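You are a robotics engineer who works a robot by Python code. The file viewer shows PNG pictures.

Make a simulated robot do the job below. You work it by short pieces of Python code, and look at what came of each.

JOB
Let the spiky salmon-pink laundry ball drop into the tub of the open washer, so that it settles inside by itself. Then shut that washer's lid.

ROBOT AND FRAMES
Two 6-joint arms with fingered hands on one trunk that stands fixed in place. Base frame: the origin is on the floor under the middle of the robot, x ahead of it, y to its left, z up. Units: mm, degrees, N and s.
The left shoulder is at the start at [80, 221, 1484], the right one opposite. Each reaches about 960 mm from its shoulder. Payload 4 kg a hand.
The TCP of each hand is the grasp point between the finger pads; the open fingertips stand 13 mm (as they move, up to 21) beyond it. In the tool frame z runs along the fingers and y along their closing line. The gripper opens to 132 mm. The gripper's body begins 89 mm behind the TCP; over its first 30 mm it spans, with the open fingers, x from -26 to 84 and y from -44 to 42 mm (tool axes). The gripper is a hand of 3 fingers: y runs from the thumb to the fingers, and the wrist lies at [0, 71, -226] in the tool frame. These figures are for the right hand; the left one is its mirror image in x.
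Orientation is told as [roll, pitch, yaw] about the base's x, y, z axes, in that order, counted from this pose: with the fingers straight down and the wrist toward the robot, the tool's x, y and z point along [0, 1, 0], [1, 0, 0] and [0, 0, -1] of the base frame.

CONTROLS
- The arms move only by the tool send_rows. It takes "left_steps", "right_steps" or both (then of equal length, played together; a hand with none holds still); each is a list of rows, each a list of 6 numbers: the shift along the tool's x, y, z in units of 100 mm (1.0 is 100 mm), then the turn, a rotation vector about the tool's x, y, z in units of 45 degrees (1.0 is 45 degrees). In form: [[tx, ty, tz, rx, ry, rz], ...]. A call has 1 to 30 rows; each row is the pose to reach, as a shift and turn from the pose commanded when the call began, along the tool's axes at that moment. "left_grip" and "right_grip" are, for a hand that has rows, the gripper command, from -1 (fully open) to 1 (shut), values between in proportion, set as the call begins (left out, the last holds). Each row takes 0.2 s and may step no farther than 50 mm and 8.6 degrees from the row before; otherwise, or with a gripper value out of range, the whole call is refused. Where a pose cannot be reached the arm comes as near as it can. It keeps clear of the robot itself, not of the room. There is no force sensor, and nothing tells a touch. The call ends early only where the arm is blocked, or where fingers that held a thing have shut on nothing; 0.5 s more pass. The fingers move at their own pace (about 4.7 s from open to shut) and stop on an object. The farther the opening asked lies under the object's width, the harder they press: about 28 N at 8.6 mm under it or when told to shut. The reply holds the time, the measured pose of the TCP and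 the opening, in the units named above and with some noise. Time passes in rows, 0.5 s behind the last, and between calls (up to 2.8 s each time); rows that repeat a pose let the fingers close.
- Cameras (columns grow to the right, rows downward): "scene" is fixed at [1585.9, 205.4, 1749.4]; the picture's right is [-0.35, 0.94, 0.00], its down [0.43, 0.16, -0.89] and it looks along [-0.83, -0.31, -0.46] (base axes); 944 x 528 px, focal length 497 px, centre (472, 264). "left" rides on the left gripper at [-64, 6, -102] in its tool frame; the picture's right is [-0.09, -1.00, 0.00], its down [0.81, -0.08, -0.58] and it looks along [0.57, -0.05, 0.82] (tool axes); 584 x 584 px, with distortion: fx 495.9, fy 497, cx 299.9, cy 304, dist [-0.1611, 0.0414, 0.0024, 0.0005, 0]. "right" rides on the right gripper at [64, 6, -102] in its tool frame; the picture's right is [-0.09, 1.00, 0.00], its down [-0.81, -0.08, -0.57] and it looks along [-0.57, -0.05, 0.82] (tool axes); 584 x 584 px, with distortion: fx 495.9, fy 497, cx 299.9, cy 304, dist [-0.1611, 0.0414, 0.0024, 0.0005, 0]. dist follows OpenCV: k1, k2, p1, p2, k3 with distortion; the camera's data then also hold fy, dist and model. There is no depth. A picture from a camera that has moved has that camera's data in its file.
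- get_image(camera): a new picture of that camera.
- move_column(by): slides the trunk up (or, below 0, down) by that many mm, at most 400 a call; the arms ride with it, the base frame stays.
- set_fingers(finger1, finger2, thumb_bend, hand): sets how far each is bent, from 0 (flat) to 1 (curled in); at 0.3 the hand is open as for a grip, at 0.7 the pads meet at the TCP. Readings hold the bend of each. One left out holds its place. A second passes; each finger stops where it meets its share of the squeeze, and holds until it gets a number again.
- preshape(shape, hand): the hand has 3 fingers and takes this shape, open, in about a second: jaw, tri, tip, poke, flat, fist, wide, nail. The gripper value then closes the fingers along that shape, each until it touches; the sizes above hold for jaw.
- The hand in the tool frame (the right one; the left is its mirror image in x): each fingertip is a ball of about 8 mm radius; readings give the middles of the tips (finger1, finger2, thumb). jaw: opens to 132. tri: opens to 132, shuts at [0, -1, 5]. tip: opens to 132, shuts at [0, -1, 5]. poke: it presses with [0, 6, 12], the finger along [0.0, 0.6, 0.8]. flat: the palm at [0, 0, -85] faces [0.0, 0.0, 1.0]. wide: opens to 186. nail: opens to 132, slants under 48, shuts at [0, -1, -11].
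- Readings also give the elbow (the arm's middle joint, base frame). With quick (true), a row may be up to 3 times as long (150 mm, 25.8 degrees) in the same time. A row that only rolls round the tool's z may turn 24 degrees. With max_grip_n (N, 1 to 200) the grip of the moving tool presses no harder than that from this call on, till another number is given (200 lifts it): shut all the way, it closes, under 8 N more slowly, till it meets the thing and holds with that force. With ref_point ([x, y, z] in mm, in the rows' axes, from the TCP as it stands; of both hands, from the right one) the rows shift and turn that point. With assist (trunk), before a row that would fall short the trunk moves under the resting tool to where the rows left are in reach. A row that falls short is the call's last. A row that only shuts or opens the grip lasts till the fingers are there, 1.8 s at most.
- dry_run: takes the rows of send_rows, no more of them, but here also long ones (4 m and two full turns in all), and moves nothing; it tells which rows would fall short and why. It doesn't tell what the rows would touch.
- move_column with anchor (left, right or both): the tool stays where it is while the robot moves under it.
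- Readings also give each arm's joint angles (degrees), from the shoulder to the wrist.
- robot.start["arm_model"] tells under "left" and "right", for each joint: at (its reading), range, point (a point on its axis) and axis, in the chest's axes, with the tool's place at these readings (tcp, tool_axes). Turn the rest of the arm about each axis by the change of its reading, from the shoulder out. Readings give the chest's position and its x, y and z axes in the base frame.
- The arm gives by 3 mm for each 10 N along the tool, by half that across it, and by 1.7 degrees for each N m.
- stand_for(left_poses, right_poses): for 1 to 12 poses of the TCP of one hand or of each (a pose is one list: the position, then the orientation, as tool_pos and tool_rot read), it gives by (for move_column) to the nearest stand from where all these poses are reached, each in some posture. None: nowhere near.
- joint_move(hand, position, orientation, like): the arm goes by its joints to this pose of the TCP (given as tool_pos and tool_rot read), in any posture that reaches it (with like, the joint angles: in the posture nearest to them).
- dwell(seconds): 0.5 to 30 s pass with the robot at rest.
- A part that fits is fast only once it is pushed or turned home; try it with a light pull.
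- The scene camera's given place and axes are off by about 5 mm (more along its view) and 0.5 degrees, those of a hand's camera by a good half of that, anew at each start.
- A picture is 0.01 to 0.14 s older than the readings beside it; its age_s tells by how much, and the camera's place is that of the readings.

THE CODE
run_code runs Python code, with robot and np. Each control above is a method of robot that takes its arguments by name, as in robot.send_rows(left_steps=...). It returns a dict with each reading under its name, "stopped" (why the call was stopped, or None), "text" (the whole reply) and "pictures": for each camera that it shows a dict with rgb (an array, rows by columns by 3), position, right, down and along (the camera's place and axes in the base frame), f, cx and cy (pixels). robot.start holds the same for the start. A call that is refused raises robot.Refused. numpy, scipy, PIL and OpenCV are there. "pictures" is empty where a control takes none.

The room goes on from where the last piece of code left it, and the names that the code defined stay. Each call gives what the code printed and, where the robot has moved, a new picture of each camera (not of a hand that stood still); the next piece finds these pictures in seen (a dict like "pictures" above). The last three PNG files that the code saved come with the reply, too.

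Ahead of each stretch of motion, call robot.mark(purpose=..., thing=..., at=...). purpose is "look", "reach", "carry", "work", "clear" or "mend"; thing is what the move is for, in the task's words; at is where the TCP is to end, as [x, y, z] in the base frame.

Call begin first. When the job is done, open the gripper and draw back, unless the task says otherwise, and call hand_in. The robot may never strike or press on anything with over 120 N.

Request:
begin()

```text
The code runs in /workdir/runs/start0.
time_s: 0.0
left_tool_pos: [278.3, 423.8, 800.9]
left_tool_rot: [0.1, 0.0, -0.2]
left_gripper_width: 131.8
left_shape: jaw
left_bend: [0.3, 0.3, 0.3]
left_fingertips: [[-11.6, 73.5, 5.2], [11.3, 73.5, 4.9], [-0.1, -74.6, 3.1]]
left_joint angles: [37.1, -5.7, 0.0, 88.7, -25.3, -114.5, -41.3]
left_elbow: [80.3, 221.2, 1105.8]
right_tool_pos: [277.2, -425.0, 802.0]
right_tool_rot: [0.0, 0.1, 0.0]
right_gripper_width: 131.7
right_shape: jaw
right_bend: [0.3, 0.3, 0.3]
right_fingertips: [[12.3, 74.1, 4.9], [-12.0, 74.3, 4.5], [0.1, -75.2, 4.1]]
right_joint angles: [37.1, -5.7, 0.0, 88.7, -25.2, -114.6, -41.2]
right_elbow: [82.3, -219.9, 1107.4]
trunk travel left (down, up): [-737.0, 103.0]
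chest position: [2.2, -0.0, 1483.4]
chest axes: [[1.0, 0.0, -0.0012], [0.0, 1.0, 0.0], [0.0012, 0.0, 1.0]]
at 0 s; pictures: scene, right, left
```

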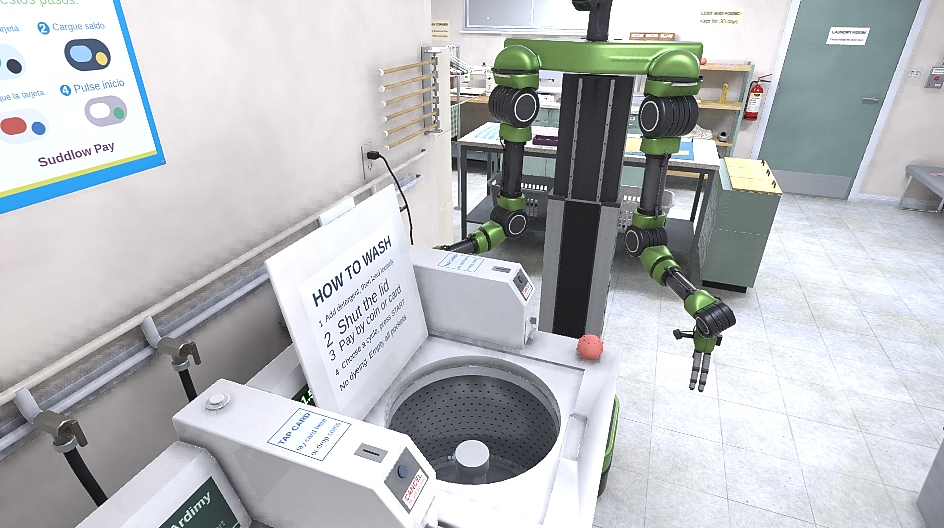

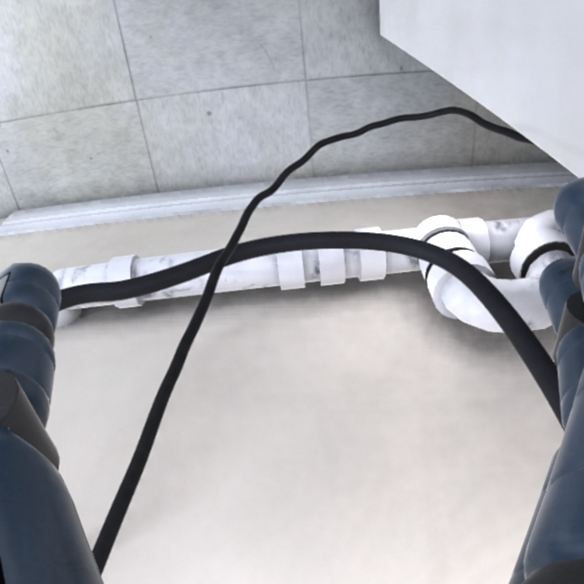

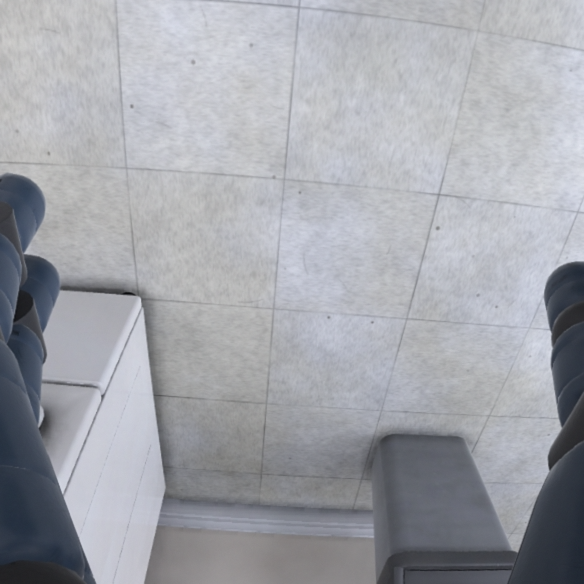

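```python
from PIL import Image
import cv2, json
s=robot.start
print(s.keys())
for k,v in s['pictures'].items():
    print(k,{a:(b if a!='rgb' else b.shape) for a,b in v.items()})
print(s['arm_model'])
im=Image.fromarray(s['pictures']['scene']['rgb'])
im.crop((240,150,680,528)).resize((1320,1134),Image.LANCZOS).save('a.png')
im.crop((540,300,640,400)).resize((1000,1000),Image.BICUBIC).save('b.png')
```

```text
dict_keys(['stopped', 'text', 'time_s', 'left_tool_pos', 'left_tool_rot', 'left_gripper_width', 'left_shape', 'left_bend', 'left_fingertips', 'left_joint angles', 'left_elbow', 'right_tool_pos', 'right_tool_rot', 'right_gripper_width', 'right_shape', 'right_bend', 'right_fingertips', 'right_joint angles', 'right_elbow', 'trunk travel left (down, up)', 'chest position', 'chest axes', 'pictures', 'arm_model'])
scene {'position': array([1585.9,  205.4, 1749.4]), 'right': array([-0.3538,  0.9353,  0.    ]), 'down': array([ 0.4284,  0.1621, -0.8889]), 'along': array([-0.8314, -0.3145, -0.4581]), 'f': 497.1, 'cx': 472.0, 'cy': 264.0, 'age_s': 0.02, 'rgb': (528, 944, 3)}
right {'position': array([ 282.7, -360.3,  903.6]), 'right': array([ 0.9956, -0.0939, -0.0011]), 'down': array([-0.0763, -0.8151,  0.5743]), 'along': array([-0.0547, -0.5717, -0.8187]), 'f': 495.9, 'cx': 299.9, 'cy': 304.0, 'fy': 497.0, 'dist': array([-0.1611,  0.0414,  0.0024,  0.0005,  0.    ]), 'model': 'radial', 'age_s': 0.022, 'rgb': (584, 584, 3)}
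left {'position': array([283.6, 360.6, 903.1]), 'right': array([-9.957e-01, -9.220e-02, -9.000e-04]), 'down': array([-0.0759,  0.8136,  0.5764]), 'along': array([-0.0524,  0.574 , -0.8172]), 'f': 495.9, 'cx': 299.9, 'cy': 304.0, 'fy': 497.0, 'dist': array([-0.1611,  0.0414,  0.0024,  0.0005,  0.    ]), 'model': 'radial', 'age_s': 0.014, 'rgb': (584, 584, 3)}
{'left': {'at': [37.13, -5.67, 0.0, 88.69, -25.28, -114.47, -41.25], 'range': [[-107.0, 107.0], [-66.0, 124.0], [0.0, 0.0], [2.0, 147.0], [-164.0, 164.0], [-115.0, 115.0], [-172.0, 172.0]], 'point': [[78.1, 220.9, 103.8], [78.2, 220.9, 0.2], [69.5, 214.2, -111.7], [79.3, 221.3, -376.7], [162.3, 284.1, -427.5], [346.3, 423.4, -455.6], [301.5, 423.5, -509.3]], 'axis': [[-0.0012, 0.0, 1.0], [0.6036, -0.7973, 0.0007], [0.0, 0.0, 0.0], [0.6036, -0.7973, 0.0007], [-0.7915, -0.5992, 0.1205], [0.505, -0.7522, -0.4233], [0.6412, -0.0014, 0.7674]], 'slides': [False, False, False, False, False, False, False], 'tcp': [276.1, 423.7, -681.3], 'tool_axes': [[0.0013, 1.0, 0.0007], [1.0, -0.0013, 0.0021], [0.0021, 0.0007, -1.0]]}, 'right': {'at': [37.15, -5.66, 0.0, 88.69, -25.23, -114.55, -41.2], 'range': [[-107.0, 107.0], [-66.0, 124.0], [0.0, 0.0], [2.0, 147.0], [-164.0, 164.0], [-115.0, 115.0], [-172.0, 172.0]], 'point': [[78.1, -220.8, 103.8], [78.2, -220.8, 0.2], [69.5, -214.1, -111.7], [79.3, -221.3, -376.7], [162.3, -284.1, -427.5], [346.3, -423.5, -455.6], [301.4, -423.5, -509.3]], 'axis': [[0.0012, 0.0, -1.0], [-0.6039, -0.7971, -0.0007], [0.0, 0.0, 0.0], [-0.6039, -0.7971, -0.0007], [0.7913, -0.5994, -0.1205], [-0.5055, -0.7523, 0.4226], [-0.6417, 0.0004, -0.767]], 'slides': [False, False, False, False, False, False, False], 'tcp': [275.9, -423.4, -681.3], 'tool_axes': [[0.0004, 1.0, 0.0001], [1.0, -0.0004, 0.0014], [0.0014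, 0.0001, -1.0]]}}
at 0 s; pictures: a.png, b.png
```

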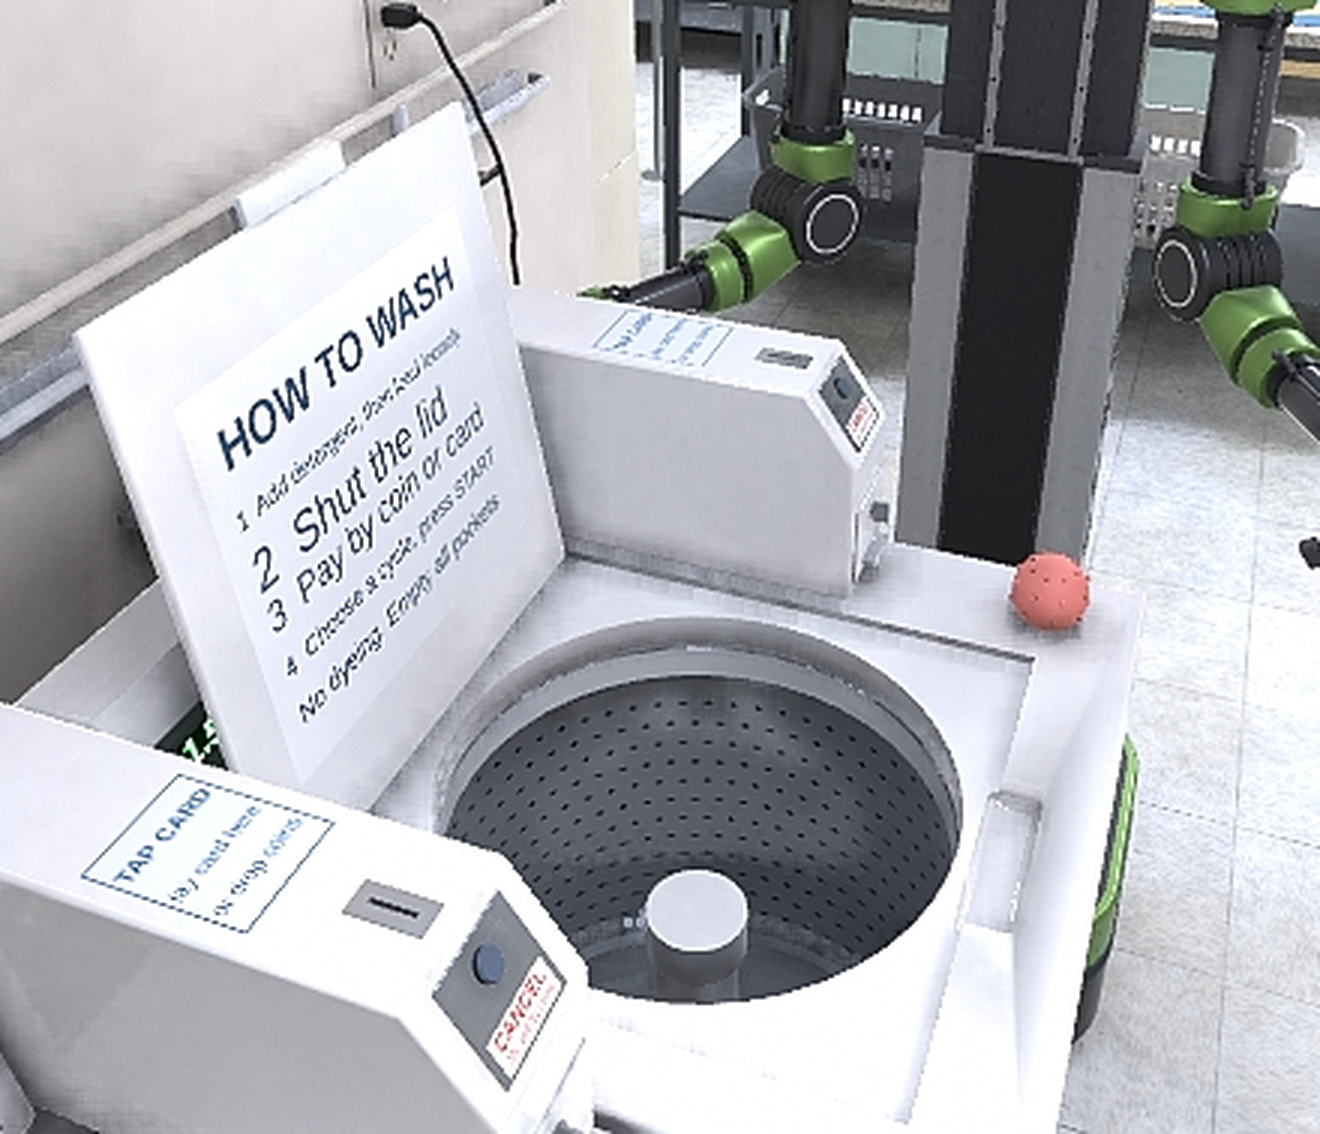

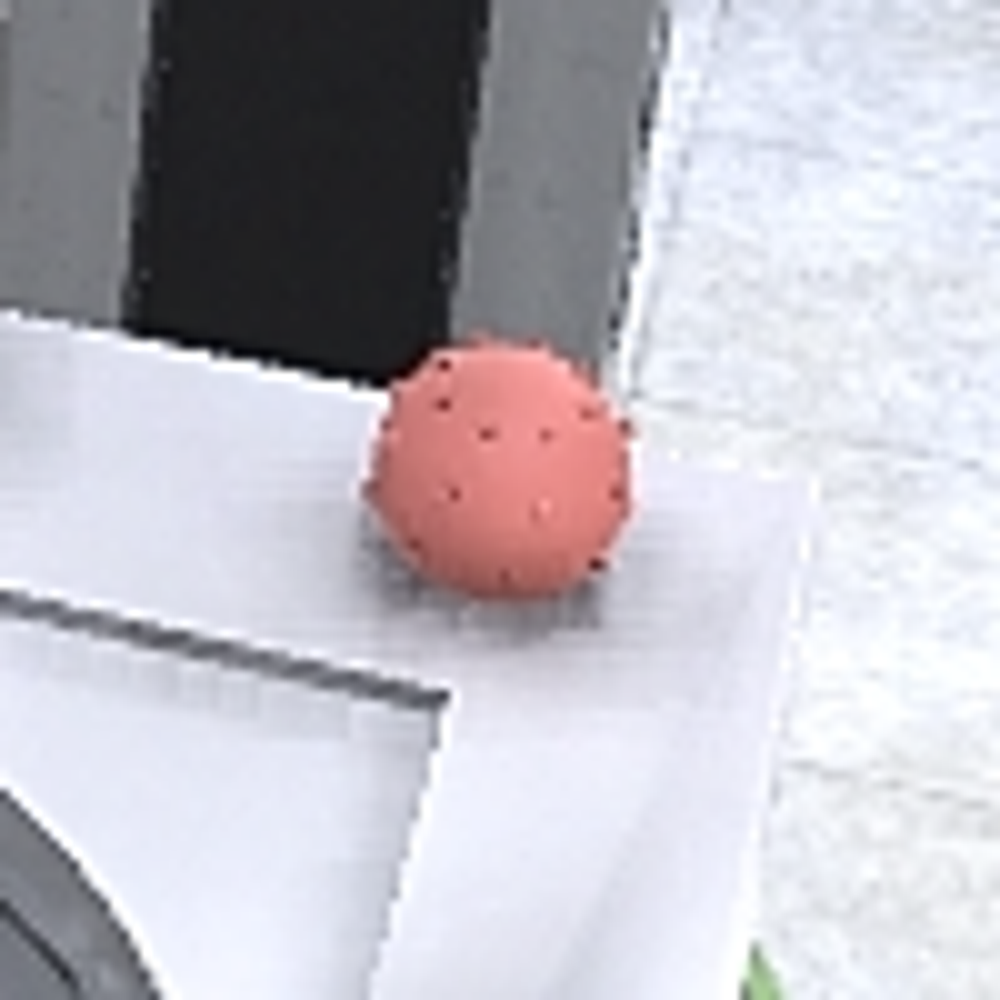

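```python
def ray(p,u,v):
    if 'dist' in p:
        K=np.array([[p['f'],0,p['cx']],[0,p['fy'],p['cy']],[0,0,1]])
        x,y=cv2.undistortPointsIter(np.array([[[u,v]]],float),K,np.array(p['dist']),None,None,(3,100,1e-9))[0,0]
    else:
        x,y=(u-p['cx'])/p['f'],(v-p['cy'])/p['f']
    d=np.array(p['along'])+x*np.array(p['right'])+y*np.array(p['down'])
    return np.array(p['position']),d/np.linalg.norm(d)
def hit(p,u,v,val,ax=2):
    o,d=ray(p,u,v); return o+d*(val-o[ax])/d[ax]
def proj(p,P):
    P=np.atleast_2d(P)-p['position']
    c=np.stack([P@p['right'],P@p['down'],P@p['along']],1)
    if 'dist' in p:
        K=np.array([[p['f'],0,p['cx']],[0,p['fy'],p['cy']],[0,0,1]])
        return cv2.projectPoints(c,np.zeros(3),np.zeros(3),K,np.array(p['dist']))[0][:,0]
    return np.stack([p['cx']+p['f']*c[:,0]/c[:,2],p['cy']+p['f']*c[:,1]/c[:,2]],1)
def tri(rs):
    A=np.zeros((3,3));b=np.zeros(3)
    for o,d in rs:
        M=np.eye(3)-np.outer(d,d);A+=M;b+=M@o
    P=np.linalg.solve(A,b)
    return P,[np.linalg.norm(np.cross(P-o,d)) for o,d in rs]
np.set_printoptions(precision=1,suppress=True)
S0=s['pictures']['scene'];R0=s['pictures']['right'];L0=s['pictures']['left']
print('washer rear corner',[hit(R0,380,35,z) for z in (0,20,40)])
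for z in (850,900,920,950):
    print(z)
    for n,(u,v) in dict(corner=(621.5,348),edge1=(540,331),rec1=(585,369.5),rec2=(543,524),hingeR=(428.5,335),front=(593,527),tubL=(385,425),tubR=(561,420),tubF=(470,355.5),tubN=(470,484)).items():
        print('  ',n,hit(S0,u,v,z))
    b=hit(S0,590,347,z+32);print('  ball',b, 26/497.1*((b-S0['position'])@S0['along']))
for z in (100,300,500,600,700): print(hit(R0,572,175,z),hit(R0,480,105,z))
im=Image.fromarray(R0['rgb']).resize((1168,1168),Image.LANCZOS).save('a.png')
```

```text
washer rear corner [array([ 407.9, -454.8,    0. ]), array([ 405.1, -452.8,   20. ]), array([ 402.3, -450.7,   40. ])]
850
   corner [306.4 196.8 850. ]
   edge1 [306.5 -50.9 850. ]
   rec1 [444.3 111.6 850. ]
   rec2 [944.9 111.7 850. ]
   hingeR [ 449.5 -368.3  850. ]
   front [916.6 204.4 850. ]
   tubL [ 825.5 -307.8  850. ]
   tubR [658.1  88.  850. ]
   tubF [ 499.3 -211.8  850. ]
   tubN [909.5 -55.  850. ]
  ball [379.1 111.8 882. ] 74.8006148947694
900
   corner [377.5 197.3 900. ]
   edge1 [377.7 -36.7 900. ]
   rec1 [507.8 116.8 900. ]
   rec2 [980.5 116.9 900. ]
   hingeR [ 512.6 -336.4  900. ]
   front [953.8 204.4 900. ]
   tubL [ 867.7 -279.3  900. ]
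   tubR [709.7  94.6 900. ]
   tubF [ 559.7 -188.7  900. ]
   tubN [947.1 -40.5 900. ]
  ball [448.6 117.2 932. ] 70.48884322686706
920
   corner [405.9 197.5 920. ]
   edge1 [406.1 -31.  920. ]
   rec1 [533.2 118.9 920. ]
   rec2 [994.8 119.  920. ]
   hingeR [ 537.9 -323.7  920. ]
   front [968.7 204.4 920. ]
   tubL [ 884.7 -267.9  920. ]
   tubR [730.3  97.2 920. ]
   tubF [ 583.9 -179.4  920. ]
   tubN [962.1 -34.7 920. ]
  ball [476.5 119.4 952. ] 68.76413455970614
950
   corner [448.6 197.7 950. ]
   edge1 [448.8 -22.4 950. ]
   rec1 [571.2 122.  950. ]
   rec2 [1016.1  122.1  950. ]
   hingeR [ 575.8 -304.5  950. ]
   front [991.  204.5 950. ]
   tubL [ 910.  -250.8  950. ]
   tubR [761.3 101.1 950. ]
   tubF [ 620.1 -165.5  950. ]
   tubN [984.7 -26.  950. ]
  ball [518.2 122.6 982. ] 66.17707155896476
[ 732.6 -689.1  100. ] [ 553.5 -559.8  100. ]
[ 620.6 -607.2  300. ] [ 486.1 -510.2  300. ]
[ 508.7 -525.4  500. ] [ 418.7 -460.5  500. ]
[ 452.7 -484.5  600. ] [ 385.  -435.7  600. ]
[ 396.7 -443.6  700. ] [ 351.3 -410.8  700. ]
at 0 s; pictures: a.png
```

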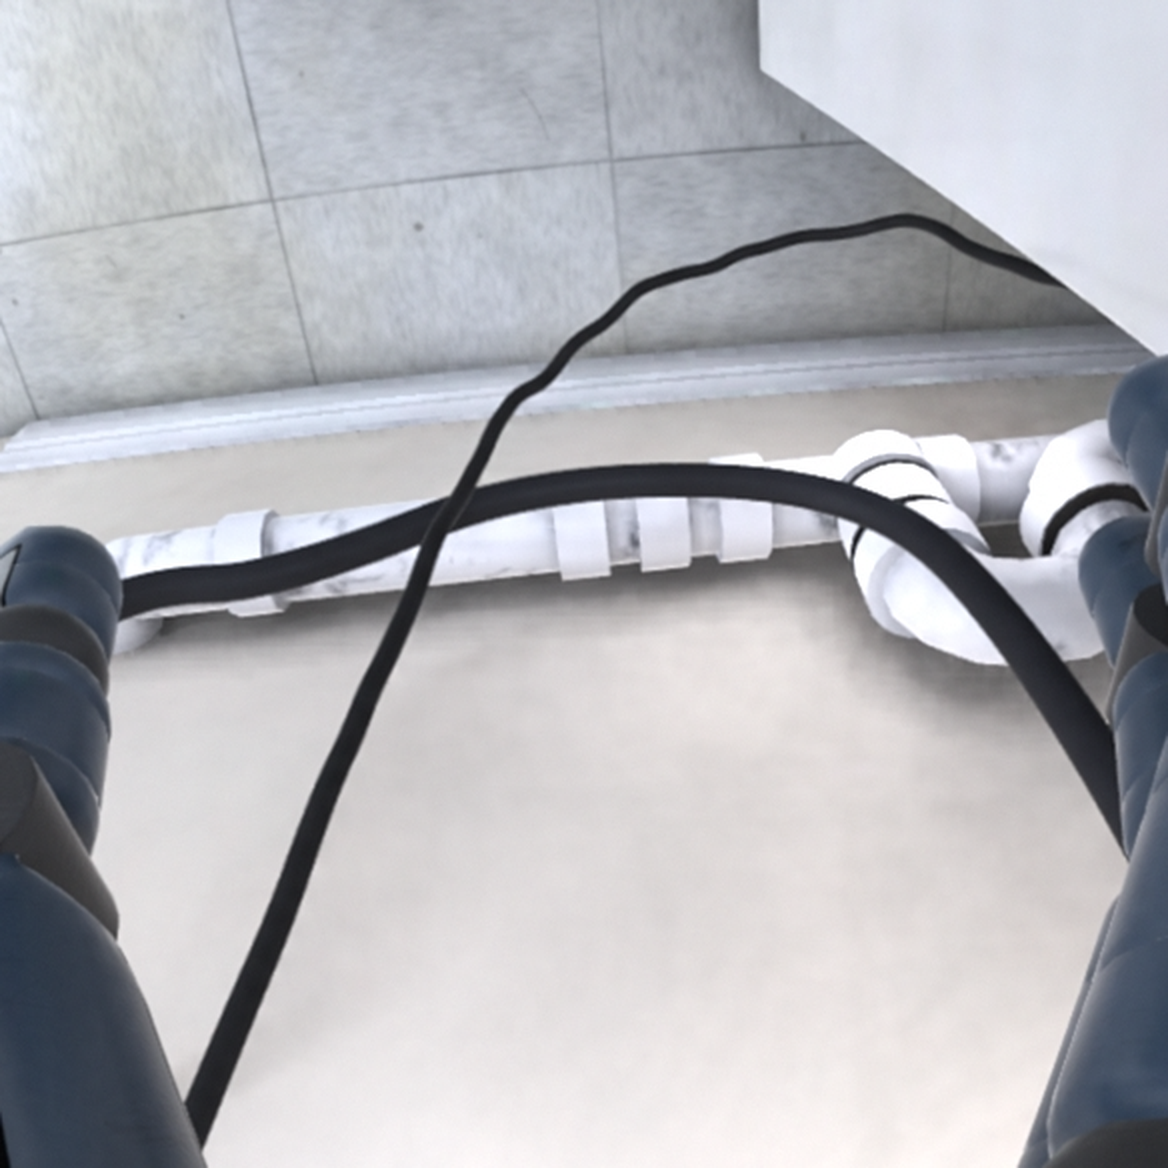

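```python
def A(u,v): return (240+u/3-0.33,150+v/3-0.33)
for x in (525,535,545): print('lid near top',hit(S0,*A(461,101),x,0),'lid near bot',hit(S0,*A(566,555),x,0))
for z in (1320,1340,1360): print('lid far top',hit(S0,*A(80,330),z), 'handle',hit(S0,*A(243,228),z),hit(S0,*A(344,168),z))
for x in (980,1000,1020): print('lid far low',hit(S0,*A(240,765),x,0),hit(S0,*A(86,332),x,0),hit(S0,*A(74,334),x,0))
print('box bottom',hit(S0,*A(850,597),920),hit(S0,*A(566,540),920))
for n,q in dict(a=(802,397),b=(520,343),c=(852,465)).items(): print(n,hit(S0,*A(*q),505,0))
for n,q in dict(a=(840,338),b=(515,285)).items(): print(n,hit(S0,*A(*q),1090))
pts=[(436,810),(470,715),(560,645),(690,616),(800,635),(900,690),(955,770),(960,850),(900,940),(800,990),(700,1001),(600,992)]
P=np.array([hit(S0,*A(*q),910) for q in pts])
M=np.c_[2*P[:,:2],np.ones(len(P))];sol=np.linalg.lstsq(M,(P[:,:2]**2).sum(1),rcond=None)[0]
print(sol[:2],np.sqrt(sol[2]+sol[:2]@sol[:2]),np.linalg.norm(P[:,:2]-sol[:2],axis=1))
print('agit',hit(S0,*A(697,908),sol[0],0),hit(S0,*A(697,908),sol[1],1),hit(S0,*A(647,908),840),hit(S0,*A(747,908),840))
im=Image.fromarray(S0['rgb'])
im.crop((250,170,430,300)).resize((1440,1040),Image.BICUBIC).save('a.png')
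im.crop((620,200,780,400)).resize((960,1200),Image.BICUBIC).save('b.png')
```

```text
lid near top [ 525.  -408.4 1355.3] lid near bot [ 525.  -330.6  910.8]
lid near top [ 535.  -402.6 1359. ] lid near bot [ 535.  -325.6  918.7]
lid near top [ 545.  -396.8 1362.7] lid near bot [ 545.  -320.5  926.6]
lid far top [ 929.2 -464.8 1320. ] handle [ 751.8 -468.9 1320. ] [ 617.5 -468.1 1320. ]
lid far top [ 959.8 -433.5 1340. ] handle [ 790.6 -437.5 1340. ] [ 662.6 -436.7 1340. ]
lid far top [ 990.4 -402.3 1360. ] handle [ 829.5 -406.1 1360. ] [ 707.7 -405.3 1360. ]
lid far low [ 980.  -353.7 1034.9] [ 980.  -408.7 1352.7] [ 980.  -418.2 1349.6]
lid far low [1000.  -335.2 1058.5] [1000.  -388.4 1365.8] [1000.  -397.6 1362.8]
lid far low [1020.  -316.8 1082. ] [1020.  -368.1 1378.9] [1020. -377. 1376.]
box bottom [504.4 -54.4 920. ] [ 514.1 -335.4  920. ]
a [ 505.  -106.7 1119.1]
b [ 505.  -377.2 1122.1]
c [ 505.   -59.3 1060.7]
a [ 330.1 -121.1 1090. ]
b [ 332.8 -471.8 1090. ]
[ 762.2 -105.2] 204.63435985119852 [202.6 203.6 206.6 208.3 202.5 201.9 203.3 206.4 206.9 205.2 202.3 205.9]
agit [ 762.2 -106.1  770.9] [ 764.6 -105.2  773.7] [ 834. -120.  840.] [806.8 -48.3 840. ]
at 0 s; pictures: a.png, b.png
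```

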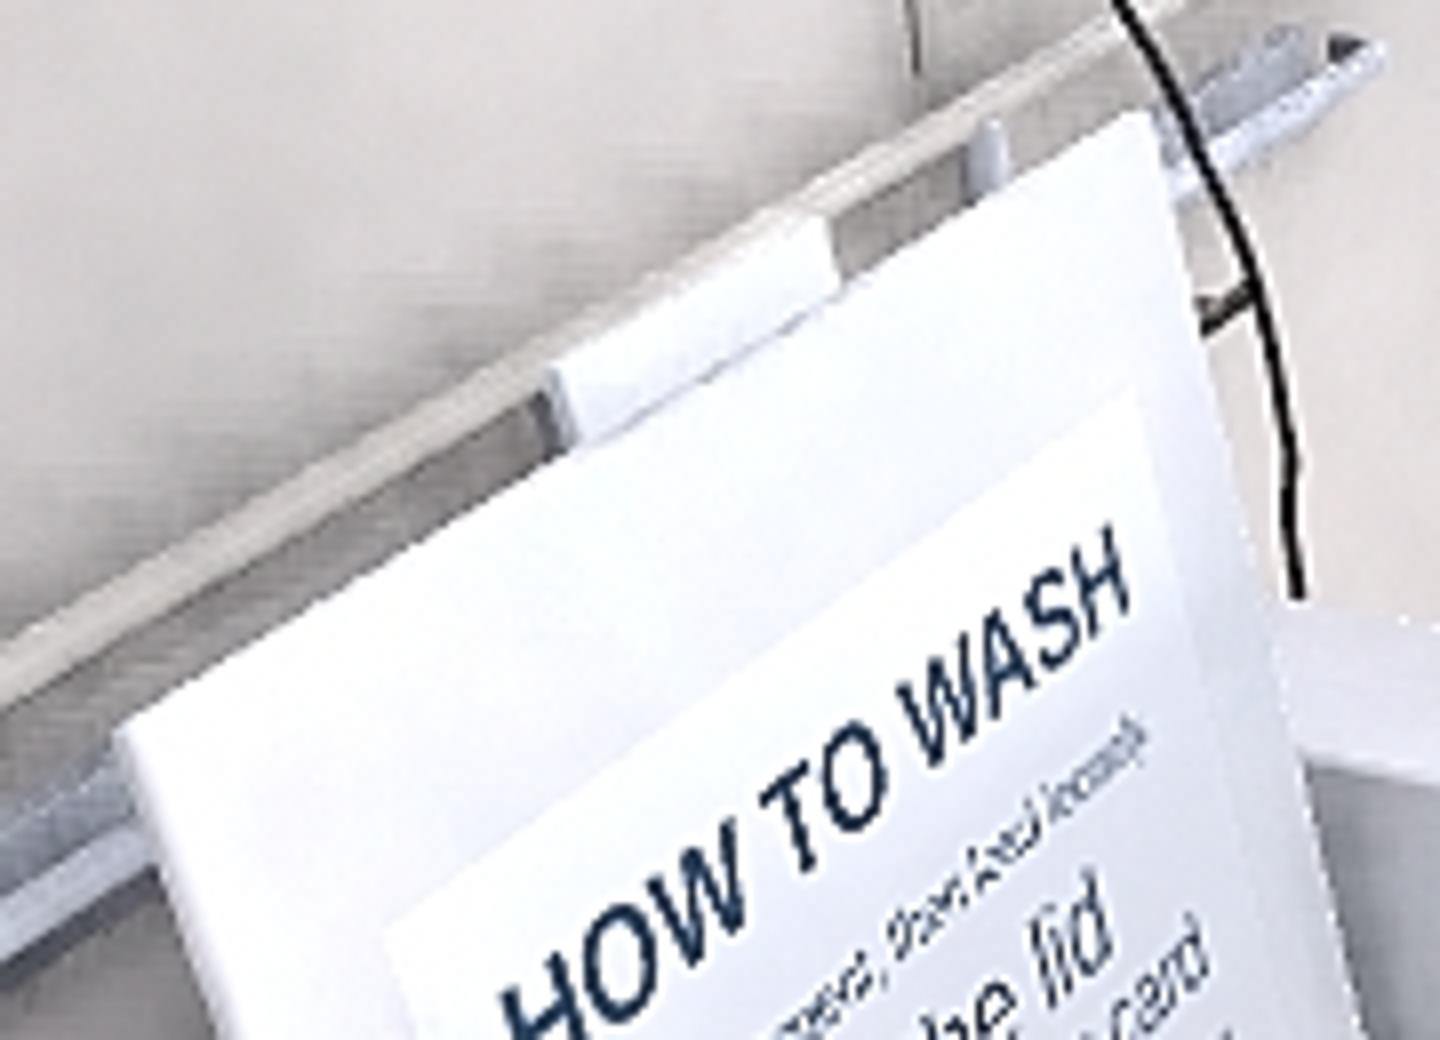

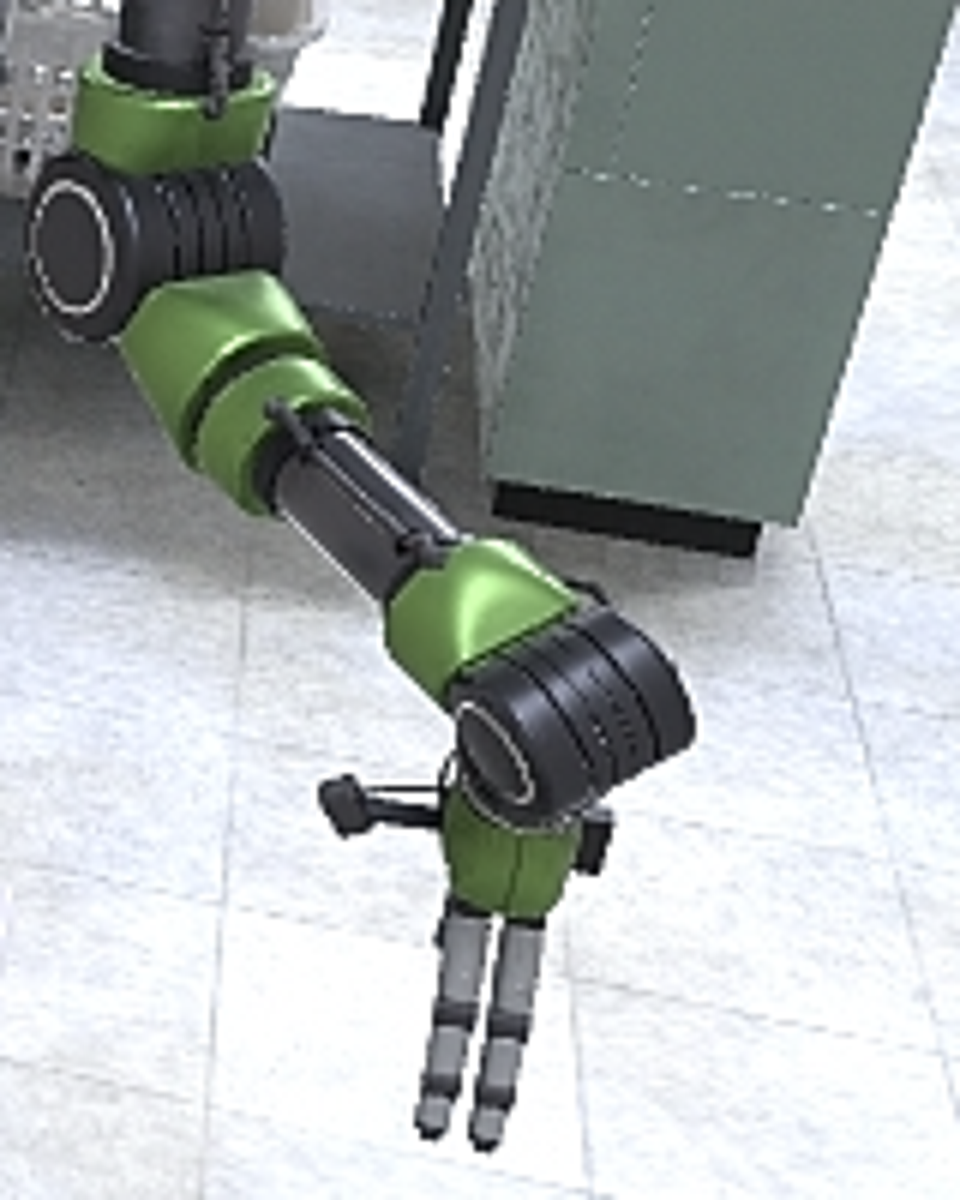

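```python
from scipy.spatial.transform import Rotation as Rot, Slerp
from scipy.optimize import least_squares
from scipy.interpolate import CubicSpline
RB=np.array([[0,1,0],[1,0,0],[0,0,-1.]]).T
def RM(rpy): return Rot.from_euler('xyz',rpy,degrees=True).as_matrix()@RB
def RPY(R): return Rot.from_matrix(R@RB.T).as_euler('xyz',degrees=True)
AM=s['arm_model']; chest=np.array(s['chest position'])
def fk(h,q,ch=None):
    ch=chest if ch is None else ch
    m=AM[h];R=np.eye(3);t=np.zeros(3);pts=[]
    for i in range(7):
        p=np.array(m['point'][i]);a=np.array(m['axis'][i])
        pts.append(R@p+t+ch)
        if i==2: continue
        Ri=Rot.from_rotvec(a/np.linalg.norm(a)*np.radians(q[i]-m['at'][i])).as_matrix()
        t=t+R@(p-Ri@p);R=R@Ri
    return R@np.array(m['tcp'])+t+ch,R@np.array(m['tool_axes']).T,pts
idx=[0,1,3,4,5,6]
def ik(h,P,R,q0,ch=None):
    rg=np.array(AM[h]['range'])[idx]
    def f(x):
        q=np.zeros(7);q[idx]=x;p,r,_=fk(h,q,ch)
        return np.r_[p-P,300*Rot.from_matrix(r@R.T).as_rotvec()]
    r=least_squares(f,np.clip(np.array(q0,float)[idx],rg[:,0]+.01,rg[:,1]-.01),bounds=(rg[:,0],rg[:,1]))
    q=np.zeros(7);q[idx]=r.x;return q,np.linalg.norm(r.fun)
def Rt(ax,d): return Rot.from_euler(ax,d,degrees=True).as_matrix()
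ql=s['left_joint angles']
for yaw in (-60,-75,-90):
  for tilt in (0,15,25,35):
    R=RM([0,0,yaw])@Rt('y',tilt)
    for P in ([400,170,1060],[476,119,956],[680,-10,930]):
        q,e=ik('left',np.array(P),R,ql);print(yaw,tilt,RPY(R),P,q,round(e,1),fk('left',q)[2][5])
print('wall',hit(R0,300,180,0),hit(R0,500,165,0))
```

```text
-60 0 [  0.   0. -60.] [400, 170, 1060] [  -9.3  -12.3    0.   127.   -35.8 -115.   -72. ] 135.2 [ 360.5  174.9 1217.9]
-60 0 [  0.   0. -60.] [476, 119, 956] [ -17.6    7.2    0.    92.1  -30.7 -115.   -55.9] 84.9 [ 489.    91.7 1134.7]
-60 0 [  0.   0. -60.] [680, -10, 930] [-24.7  58.7   0.   12.1 -22.2 -99.6 -33.3] 40.6 [ 672.   -50.5 1173.6]
-60 15 [ 15.   0. -60.] [400, 170, 1060] [ -17.   -14.3    0.   130.5  -43.3 -115.   -62.3] 99.9 [ 336.9  142.5 1228. ]
-60 15 [ 15.   0. -60.] [476, 119, 956] [ -24.     2.6    0.    99.2  -38.8 -115.   -46.5] 57.4 [ 443.8   59.1 1143.8]
-60 15 [ 15.   0. -60.] [680, -10, 930] [-28.7  57.2   0.   12.1 -30.5 -96.7 -22.2] 20.6 [ 644.1  -87.7 1156.9]
-60 25 [ 25.   0. -60.] [400, 170, 1060] [ -22.9  -15.4    0.   131.2  -49.1 -115.   -55. ] 79.9 [ 321.7  119.  1226.8]
-60 25 [ 25.   0. -60.] [476, 119, 956] [ -28.8    0.7    0.   100.8  -44.5 -115.   -39.3] 40.8 [ 418.    35.2 1140.3]
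-60 25 [ 25.   0. -60.] [680, -10, 930] [-31.5  55.7   0.   12.1 -36.4 -95.4 -14. ] 12.6 [ 620.9 -110.3 1140.3]
-60 35 [ 35.   0. -60.] [400, 170, 1060] [ -29.1  -16.5    0.   130.5  -55.3 -115.   -46.9] 63.4 [ 305.9   95.4 1218.4]
-60 35 [ 35.   0. -60.] [476, 119, 956] [ -33.8   -0.7    0.   100.4  -50.3 -115.   -31.2] 26.8 [ 393.8   11.6 1128.7]
-60 35 [ 35.   0. -60.] [680, -10, 930] [-34.2  53.8   0.   12.1 -42.6 -94.6  -5.3] 9.5 [ 595.  -129.  1119.6]
-75 0 [  0.   0. -75.] [400, 170, 1060] [ -13.    -9.2    0.   127.2  -41.3 -115.   -86.1] 101.2 [ 370.4  154.3 1234.4]
-75 0 [  0.   0. -75.] [476, 119, 956] [ -20.1    7.4    0.    95.2  -36.9 -115.   -70.2] 51.4 [ 482.5   73.7 1154.5]
-75 0 [  0.   0. -75.] [680, -10, 930] [-25.8  58.3   0.   12.1 -29.2 -94.5 -45.1] 31.8 [ 664.8  -61.1 1169.4]
-75 15 [ 15.   0. -75.] [400, 170, 1060] [ -20.3  -12.3    0.   132.   -46.8 -115.   -75.2] 60.9 [ 337.   126.3 1246.2]
-75 15 [ 15.   0. -75.] [476, 119, 956] [ -26.4    2.4    0.   102.9  -43.3 -115.   -59.9] 18.0 [ 433.3   46.  1164.6]
-75 15 [ 15.   0. -75.] [680, -10, 930] [-29.2  56.5   0.   12.1 -36.7 -90.5 -33.4] 3.9 [ 638.   -90.9 1149.5]
-75 25 [ 25.   0. -75.] [400, 170, 1060] [ -26.4  -14.2    0.   133.7  -51.7 -115.   -66.7] 37.0 [ 314.5  104.8 1246.1]
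-75 25 [ 25.   0. -75.] [476, 119, 956] [ -31.2   -0.4    0.   105.3  -48.1 -114.3  -51.7] 0.0 [ 402.2   26.  1160.4]
-75 25 [ 25.   0. -75.] [680, -10, 930] [-31.6  44.9   0.   32.7 -42.8 -95.2 -31.3] 0.0 [ 606.2 -102.9 1134.4]
-75 35 [ 35.   0. -75.] [400, 170, 1060] [ -33.4  -16.5    0.   133.9  -57.3 -115.   -56.9] 16.9 [ 290.3   82.5 1237.4]
-75 35 [ 35.   0. -75.] [476, 119, 956] [ -35.2   -4.2    0.   106.1  -52.7 -109.8  -42.2] 0.0 [ 369.3   17.2 1140.7]
-75 35 [ 35.   0. -75.] [680, -10, 930] [-34.   39.1   0.   40.  -49.  -94.3 -24.8] 0.0 [ 573.3 -111.8 1114.7]
-90 0 [  0.   0. -90.] [400, 170, 1060] [ -16.6   -6.8    0.   127.9  -44.7 -115.   -98.6] 64.7 [ 373.6  133.4 1251.7]
-90 0 [  0.   0. -90.] [476, 119, 956] [ -22.9    7.5    0.    98.4  -41.2 -115.   -82.9] 13.7 [ 473.2   54.8 1174.5]
-90 0 [  0.   0. -90.] [680, -10, 930] [-26.6  57.9   0.   12.1 -35.  -88.3 -56.4] 20.9 [ 658.3  -68.8 1164.4]
-90 15 [ 15.   0. -90.] [400, 170, 1060] [ -23.   -10.4    0.   134.   -48.1 -115.   -87.4] 21.4 [ 333.9  113.2 1265.9]
-90 15 [ 15.   0. -90.] [476, 119, 956] [ -27.1    0.4    0.   106.8  -44.5 -109.3  -72. ] 0.0 [ 417.5   48.3 1173.8]
-90 15 [ 15.   0. -90.] [680, -10, 930] [-29.1  44.1   0.   36.5 -41.1 -91.  -52.2] 0.0 [ 621.6  -80.7 1147.9]
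-90 25 [ 25.   0. -90.] [400, 170, 1060] [ -28.5  -13.9    0.   136.7  -51.5 -113.3  -78. ] 0.0 [ 304.6   99.3 1264.4]
-90 25 [ 25.   0. -90.] [476, 119, 956] [ -29.9   -4.9    0.   110.1  -47.4 -102.8  -63. ] 0.0 [ 380.6   48.3 1160.4]
-90 25 [ 25.   0. -90.] [680, -10, 930] [-30.9  35.7   0.   49.3 -45.8 -89.6 -47.6] 0.0 [ 584.6  -80.7 1134.4]
-90 35 [ 35.   0. -90.] [400, 170, 1060] [ -32.6  -20.4    0.   138.1  -53.9 -105.8  -65.8] 0.0 [ 270.6   99.3 1244.7]
-90 35 [ 35.   0. -90.] [476, 119, 956] [-33.   -9.7   0.  111.5 -51.5 -96.4 -52.7] 0.0 [ 346.6   48.3 1140.7]
-90 35 [ 35.   0. -90.] [680, -10, 930] [-32.7  29.9   0.   55.8 -51.2 -86.1 -40.3] 0.0 [ 550.6  -80.7 1114.7]
wall [ 249.6 -703.4    0. ] [ 636.2 -701.9    0. ]
at 0 s; pictures: none, as the robot has not moved
```

```python
# obstacle point clouds
def boxpts(x0,x1,poly,step=8):
    out=[]
    poly=np.array(poly,float)
    ed=np.concatenate([np.linspace(poly[i],poly[(i+1)%len(poly)],max(2,int(np.linalg.norm(poly[i]-poly[(i+1)%len(poly)])/step))) for i in range(len(poly))])
    for x in np.linspace(x0,x1,int((x1-x0)/step)+1): out.append(np.c_[np.full(len(ed),x),ed])
    g=np.array([(y,z) for y in np.arange(poly[:,0].min(),poly[:,0].max(),step) for z in np.arange(poly[:,1].min(),poly[:,1].max(),step) if cv2.pointPolygonTest(poly.astype(np.float32),(float(y),float(z)),False)>=0])
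    for x in (x0,x1): out.append(np.c_[np.full(len(g),x),g])
    return np.concatenate(out)
from scipy.spatial import cKDTree
BOX=cKDTree(boxpts(405,520,[(-455,920),(-455,1128),(-103,1128),(-50,1068),(-35,1000),(-50,920)]))
BODY=cKDTree(boxpts(405,1120,[(-455,600),(-455,920),(200,920),(200,600)],10))
def clear(h,q,ch=None,trees=None):
    p,R,pts=fk(h,q,ch);sg=1 if h=='right' else -1
    sph=[(pts[3],75),(pts[5],68),(pts[6],48)]+[(pts[4]+(pts[5]-pts[4])*t,52) for t in np.linspace(-.2,1,10)]
    sph+=[(p+R@np.array([0,0,-110]),48),(p+R@np.array([sg*70,6,-105]),24)]
    return [round(min(T.query(c)[0]-r for c,r in sph)) for T in (trees or (BOX,BODY))]
for yaw in (-105,-120,-135):
  for tilt in (10,20):
    R=RM([0,0,yaw])@Rt('y',tilt)
    for P in (np.array([476,119,956])-R[:,2]*100,[476,119,956],[705,5,945]):
        q,e=ik('left',np.array(P),R,ql);print(yaw,tilt,P,q,round(e,1),fk('left',q)[2][5],clear('left',q))
print(clear('right',s['right_joint angles']))
```

```text
-105 10 [ 459.2  123.5 1054.5] [ -25.7    2.7    0.   122.3  -46.4 -115.  -100. ] 0.7 [ 402.8   65.7 1276.1] [154, 194]
-105 10 [476, 119, 956] [ -25.3   -0.     0.   107.9  -42.2 -102.6  -87.7] 0.0 [ 419.8   60.9 1178.1] [88, 96]
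-105 10 [705, 5, 945] [-25.8  46.3   0.   35.6 -41.3 -83.3 -70.1] 0.0 [ 648.8  -53.1 1167.1] [60, 85]
-105 20 [ 443.   127.9 1050. ] [ -27.7   -6.2    0.   129.3  -45.8 -107.3  -90.6] 0.0 [ 350.1   79.6 1261.9] [158, 185]
-105 20 [476, 119, 956] [-26.4  -5.9   0.  112.5 -43.1 -94.7 -79.6] 0.0 [ 383.1   70.7 1167.9] [90, 90]
-105 20 [705, 5, 945] [-26.4  36.3   0.   52.1 -43.6 -81.4 -67.2] 0.0 [ 612.1  -43.3 1156.9] [41, 76]
-120 10 [ 461.   127.7 1054.5] [ -23.4    0.1    0.   125.4  -40.3 -105.7 -111.2] 0.0 [ 391.6   86.1 1276.6] [162, 195]
-120 10 [476, 119, 956] [-23.8  -2.8   0.  111.  -38.7 -92.5 -99.9] 0.0 [ 406.7   77.4 1178.1] [100, 96]
-120 10 [705, 5, 945] [-24.9  40.5   0.   46.4 -40.2 -76.7 -85.5] 0.0 [ 635.7  -36.6 1167.1] [61, 85]
-120 20 [ 446.4  136.1 1050. ] [ -22.2   -9.3    0.   132.2  -37.2  -95.8 -103.6] 0.0 [ 344.2  113.5 1261.9] [174, 185]
-120 20 [476, 119, 956] [-23.   -8.9   0.  115.3 -37.6 -83.1 -93. ] 0.0 [ 373.8   96.4 1167.9] [112, 89]
-120 20 [705, 5, 945] [-24.6  32.    0.   59.4 -40.2 -72.3 -82.1] 0.0 [ 602.8  -17.6 1156.9] [49, 76]
-135 10 [ 463.7  131.3 1054.5] [ -20.1   -1.9    0.   127.6  -32.1  -97.1 -123.6] 0.0 [ 386.   109.  1276.6] [169, 195]
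-135 10 [476, 119, 956] [ -21.4   -5.1    0.   113.4  -32.6  -82.9 -113.4] 0.0 [ 398.2   96.8 1178.1] [116, 96]
-135 10 [705, 5, 945] [ -23.5   36.6    0.    53.2  -36.1  -68.9 -100.8] 0.0 [ 627.3  -17.2 1167.1] [68, 85]
-135 20 [ 451.8  143.2 1050. ] [ -15.3  -10.6    0.   133.4  -25.4  -86.2 -119.2] 0.0 [ 347.2  147.8 1261.9] [188, 183]
-135 20 [476, 119, 956] [ -18.5  -10.7    0.   117.   -28.7  -72.7 -108.9] 0.0 [ 371.4  123.6 1167.9] [135, 87]
-135 20 [705, 5, 945] [-22.1  29.4   0.   63.6 -33.3 -63.2 -98.3] 0.0 [ 600.4    9.6 1156.9] [63, 76]
[-11, 54]
at 0 s; pictures: none, as the robot has not moved
```

```python
cur={h:(np.array(s[h+'_tool_pos']),RM(s[h+'_tool_rot'])) for h in ('left','right')}
def rows_for(h,poses):
    p0,R0_=cur[h]
    return [list(map(float,np.r_[R0_.T@(p-p0)/100,np.degrees(Rot.from_matrix(R0_.T@R).as_rotvec())/45])) for p,R in poses]
def steps(h,poses):
    ps=[cur[h]]+list(poses)
    return np.array([(np.linalg.norm(b[0]-a[0]),np.degrees(Rot.from_matrix(a[1].T@b[1]).magnitude())) for a,b in zip(ps,ps[1:])])
def ease(t,a=.25):
    t=np.clip(t,0,1);v=1/(1-a)
    return np.where(t<a,v*t*t/(2*a),np.where(t>1-a,1-v*(1-t)**2/(2*a),v*(t-a/2)))
def bez(P,t):
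    P=[np.array(p,float) for p in P]
    while len(P)>1: P=[a*(1-t)+b*t for a,b in zip(P,P[1:])]
    return P[0]
def slerp(Ra,Rb,t): return Ra@Rot.from_rotvec(Rot.from_matrix(Ra.T@Rb).as_rotvec()*t).as_matrix()
def check(h,poses,q,ch=None,trees=None,w=75):
    for p,R in poses:
        q,e=ik(h,p,R,q,ch)
        tips=[p+R@np.array(t) for t in ([12,w,5],[-12,w,5],[0,-w,5],[0,max(w-8,38),-45],[0,-max(w-8,38),-45])]
        print(p,RPY(R),q,round(e,1),clear(h,q,ch,trees),[round(T.query(tips)[0].min()-10) for T in (trees or (BOX,BODY))])
    return q
def go(h,poses,**k):
    global last
    last=robot.send_rows(**{h+'_steps':rows_for(h,poses)},**k)
    cur[h]=poses[-1]
    print(last['text']);print('commanded',poses[-1][0],RPY(poses[-1][1]))
    return last
Rg=RM([0,0,-120])@Rt('y',12)
ball=np.array([476,119,954.])
pre=ball-Rg[:,2]*95
N=20
path=[(bez([cur['left'][0],[310,400,940],[410,210,1070],pre],float(ease(i/N,.2))),slerp(cur['left'][1],Rg,float(ease(i/N,.2)))) for i in range(1,N+1)]
print(steps('left',path).max(0));check('left',path,ql)
```

```text
[32.   7.5]
[279.1 423.2 804.2] [ 0.2 -0.1 -1.1] [  36.7   -5.8    0.    89.2  -25.8 -114.5  -42. ] 0.0 [349, 171] [468, 206]
[281.5 421.1 813.9] [ 0.3 -0.4 -3.9] [  35.8   -6.6    0.    91.7  -27.  -114.9  -44.5] 0.0 [349, 170] [460, 200]
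[286.  416.4 830.1] [ 0.7 -0.8 -8.6] [  34.1   -7.9    0.    95.6  -28.7 -115.   -48.5] 2.1 [347, 169] [446, 189]
[293.2 407.6 852.4] [  1.2  -1.4 -15.1] [  31.5   -9.7    0.   100.9  -30.9 -115.   -53.8] 5.2 [343, 169] [424, 172]
[302.5 394.7 877.2] [  1.9  -2.  -22.6] [  28.   -11.5    0.   106.5  -32.9 -115.   -59.2] 8.2 [336, 169] [398, 149]
[313.  379.1 901.3] [  2.6  -2.5 -30.1] [  24.1  -12.9    0.   111.7  -34.6 -115.   -64.1] 11.0 [328, 170] [370, 125]
[324.4 361.2 924.2] [  3.4  -2.9 -37.6] [  19.7  -13.9    0.   116.2  -36.  -115.   -68.5] 13.7 [312, 170] [341, 100]
[336.5 341.4 946. ] [  4.3  -3.2 -45.1] [  15.   -14.5    0.   120.1  -37.2 -115.   -72.5] 16.2 [293, 164] [311, 77]
[349.1 320.2 966.2] [  5.2  -3.4 -52.6] [  10.   -14.5    0.   123.4  -38.3 -115.   -76.3] 18.3 [276, 159] [281, 62]
[362.1 297.8 984.7] [  6.   -3.4 -60.1] [   5.   -14.     0.   125.9  -39.4 -115.   -79.9] 19.6 [260, 157] [253, 60]
[ 375.4  274.8 1001.4] [  6.9  -3.4 -67.6] [  -0.   -13.     0.   127.8  -40.5 -115.   -83.5] 19.7 [245, 157] [226, 70]
[ 388.6  251.6 1015.9] [  7.8  -3.2 -75.1] [  -4.9  -11.4    0.   128.9  -41.6 -115.   -87.1] 18.0 [232, 160] [202, 84]
[ 401.7  228.4 1028.1] [  8.7  -2.9 -82.6] [  -9.5   -9.3    0.   129.4  -42.6 -115.   -90.9] 14.2 [220, 166] [179, 95]
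[ 414.5  205.8 1037.8] [  9.5  -2.5 -90.1] [ -13.8   -6.9    0.   129.3  -43.4 -115.   -94.8] 7.7 [209, 175] [159, 104]
[ 426.8  184.2 1044.7] [ 10.2  -2.  -97.6] [ -17.5   -4.4    0.   128.8  -43.8 -114.6  -98.8] 0.0 [199, 185] [139, 110]
[ 438.4  163.9 1048.7] [  10.9   -1.4 -105.1] [ -20.    -3.3    0.   128.2  -42.9 -111.4 -102.2] 0.0 [190, 189] [121, 113]
[ 447.9  147.5 1049.6] [  11.4   -0.8 -111.6] [ -21.7   -2.6    0.   127.4  -41.7 -108.1 -105.1] 0.0 [177, 189] [106, 114]
[ 454.2  136.8 1048.6] [  11.8   -0.4 -116.3] [ -22.6   -2.2    0.   126.7  -40.5 -105.4 -107.2] 0.0 [168, 188] [97, 112]
[ 457.7  130.8 1047.4] [  11.9   -0.1 -119.1] [ -23.1   -2.1    0.   126.2  -39.7 -103.7 -108.5] 0.0 [163, 187] [92, 110]
[ 458.9  128.9 1046.9] [  12.    0. -120.] [ -23.2   -2.1    0.   126.1  -39.5 -103.1 -109. ] 0.0 [161, 187] [90, 110]
at 0 s; pictures: none, as the robot has not moved
```

```python
path=[]
for i in range(1,N+1):
    t=float(ease(i/N,.2))
    path.append((bez([cur['left'][0],[300,400,960],[410,210,1080],pre],t),Rt('y',-13*np.sin(np.pi*t))@slerp(cur['left'][1],Rg,t)))
print(steps('left',path).max(0));check('left',path,ql)
d=robot.dry_run(left_steps=rows_for('left',path));print(d['text'])
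```

```text
[32.2  8.1]
[278.8 423.2 804.6] [ 0.2 -0.4 -1.1] [  36.9   -6.1    0.    89.6  -25.7 -114.3  -42.2] 0.0 [349, 172] [468, 206]
[280.6 421.1 815.7] [ 0.4 -1.7 -3.9] [  36.4   -7.4    0.    93.   -26.4 -114.1  -44.9] 0.0 [351, 172] [459, 200]
[284.1 416.4 833.8] [ 1.1 -3.7 -8.6] [  35.3   -9.6    0.    98.5  -27.5 -113.7  -49.1] 0.0 [350, 173] [444, 189]
[290.3 407.6 858.5] [  2.5  -6.2 -15.2] [  33.3  -12.3    0.   105.5  -28.5 -112.9  -54.2] 0.0 [348, 175] [422, 172]
[298.8 394.7 885.5] [  4.7  -8.7 -22.9] [  30.4  -15.1    0.   112.5  -29.3 -111.7  -58.8] 0.0 [345, 178] [395, 150]
[308.8 379.1 911.1] [  7.3 -10.4 -30.6] [  26.5  -17.5    0.   118.7  -30.  -110.6  -62.3] 0.0 [338, 182] [367, 126]
[320.  361.2 935.1] [ 10.1 -11.4 -38.4] [  21.8  -19.3    0.   123.9  -31.  -109.7  -65. ] 0.0 [320, 182] [337, 104]
[332.1 341.4 957.4] [ 12.9 -11.6 -46.2] [  16.2  -20.5    0.   128.1  -32.3 -109.2  -67.1] 0.0 [302, 178] [308, 86]
[345.  320.2 977.7] [ 15.4 -11.  -53.9] [  10.1  -20.8    0.   131.4  -34.1 -109.2  -69. ] 0.0 [285, 175] [280, 77]
[358.4 297.8 996. ] [ 17.5  -9.8 -61.4] [   3.8  -20.3    0.   133.7  -36.4 -109.6  -71.3] 0.0 [269, 173] [253, 77]
[ 372.1  274.8 1012. ] [ 18.8  -8.1 -68.8] [  -2.3  -18.9    0.   135.   -38.8 -110.1  -74.2] 0.0 [253, 173] [227, 85]
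[ 386.   251.6 1025.6] [ 19.5  -6.2 -76.1] [  -7.8  -16.9    0.   135.5  -41.1 -110.6  -78. ] 0.0 [239, 175] [203, 96]
[ 399.7  228.4 1036.6] [ 19.4  -4.2 -83.3] [ -12.5  -14.3    0.   135.2  -43.1 -110.7  -82.6] 0.0 [226, 178] [180, 104]
[ 413.1  205.8 1044.8] [ 18.7  -2.5 -90.5] [ -16.3  -11.6    0.   134.2  -44.3 -110.3  -87.7] 0.0 [214, 183] [160, 110]
[ 425.9  184.2 1050.1] [ 17.4  -1.  -97.8] [ -19.2   -8.8    0.   132.7  -44.6 -109.4  -93.1] 0.0 [202, 187] [141, 113]
[ 438.   163.9 1052.4] [  15.7   -0.1 -105.1] [ -21.2   -6.2    0.   130.7  -43.8 -107.8  -98.5] 0.0 [191, 190] [121, 115]
[ 447.7  147.5 1051.7] [  14.1    0.2 -111.6] [ -22.4   -4.2    0.   128.8  -42.4 -106.  -103.1] 0.0 [178, 190] [106, 114]
[ 454.1  136.8 1049.6] [  12.9    0.2 -116.3] [ -23.    -3.     0.   127.3  -40.9 -104.5 -106.4] 0.0 [168, 189] [97, 112]
[ 457.7  130.8 1047.7] [  12.2    0.1 -119.1] [ -23.2   -2.3    0.   126.4  -39.8 -103.4 -108.3] 0.0 [163, 187] [92, 110]
[ 458.9  128.9 1046.9] [  12.    0. -120.] [ -23.2   -2.1    0.   126.1  -39.5 -103.1 -109. ] 0.0 [161, 187] [90, 110]
every row is in reach
left fingertips at the last pose, as now bent (base frame): [[412.0, 71.0, 1041.0], [432.0, 59.0, 1046.0], [496.0, 194.0, 1045.0]]
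at 0 s; pictures: scene
```

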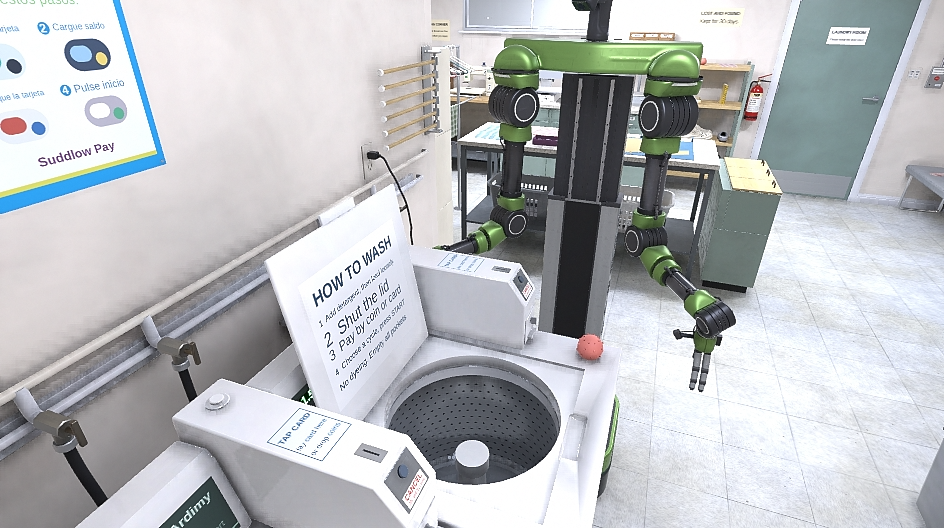

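```python
robot.mark(purpose='reach',thing='spiky salmon-pink laundry ball',at=[476,119,954])
go('left',path,left_grip=-0.68)
```

```text
time_s: 5.2
left_tool_pos: [457.3, 130.1, 1049.4]
left_tool_rot: [12.1, 0.2, -119.8]
left_gripper_width: 110.9
left_shape: jaw
left_bend: [0.36, 0.36, 0.37]
left_fingertips: [[-12.3, 63.1, 4.6], [11.5, 65.3, 4.7], [0.1, -63.8, 4.2]]
left_joint angles: [-23.4, -2.3, 0.0, 126.9, -39.7, -103.5, -109.1]
left_elbow: [100.4, 212.6, 1109.0]
right_tool_pos: [276.8, -425.1, 801.9]
right_tool_rot: [0.0, 0.1, 0.0]
right_gripper_width: 131.7
right_shape: jaw
right_bend: [0.3, 0.3, 0.3]
right_fingertips: [[12.3, 74.1, 4.9], [-12.0, 74.3, 4.5], [0.1, -75.2, 4.1]]
right_joint angles: [37.1, -5.7, 0.0, 88.8, -25.3, -114.6, -41.2]
right_elbow: [77.2, -219.6, 1106.1]
left joints allow a turn about the tool's z of: [60.0, -10.0]
trunk travel left (down, up): [-737.0, 103.0]
chest position: [1.7, -1.5, 1484.0]
chest axes: [[1.0, 0.0, -0.0014], [0.0, 1.0, 0.0006], [0.0014, -0.0006, 1.0]]
commanded [ 458.9  128.9 1046.9] [  12.    0. -120.]
at 5 s; pictures: scene, left
```

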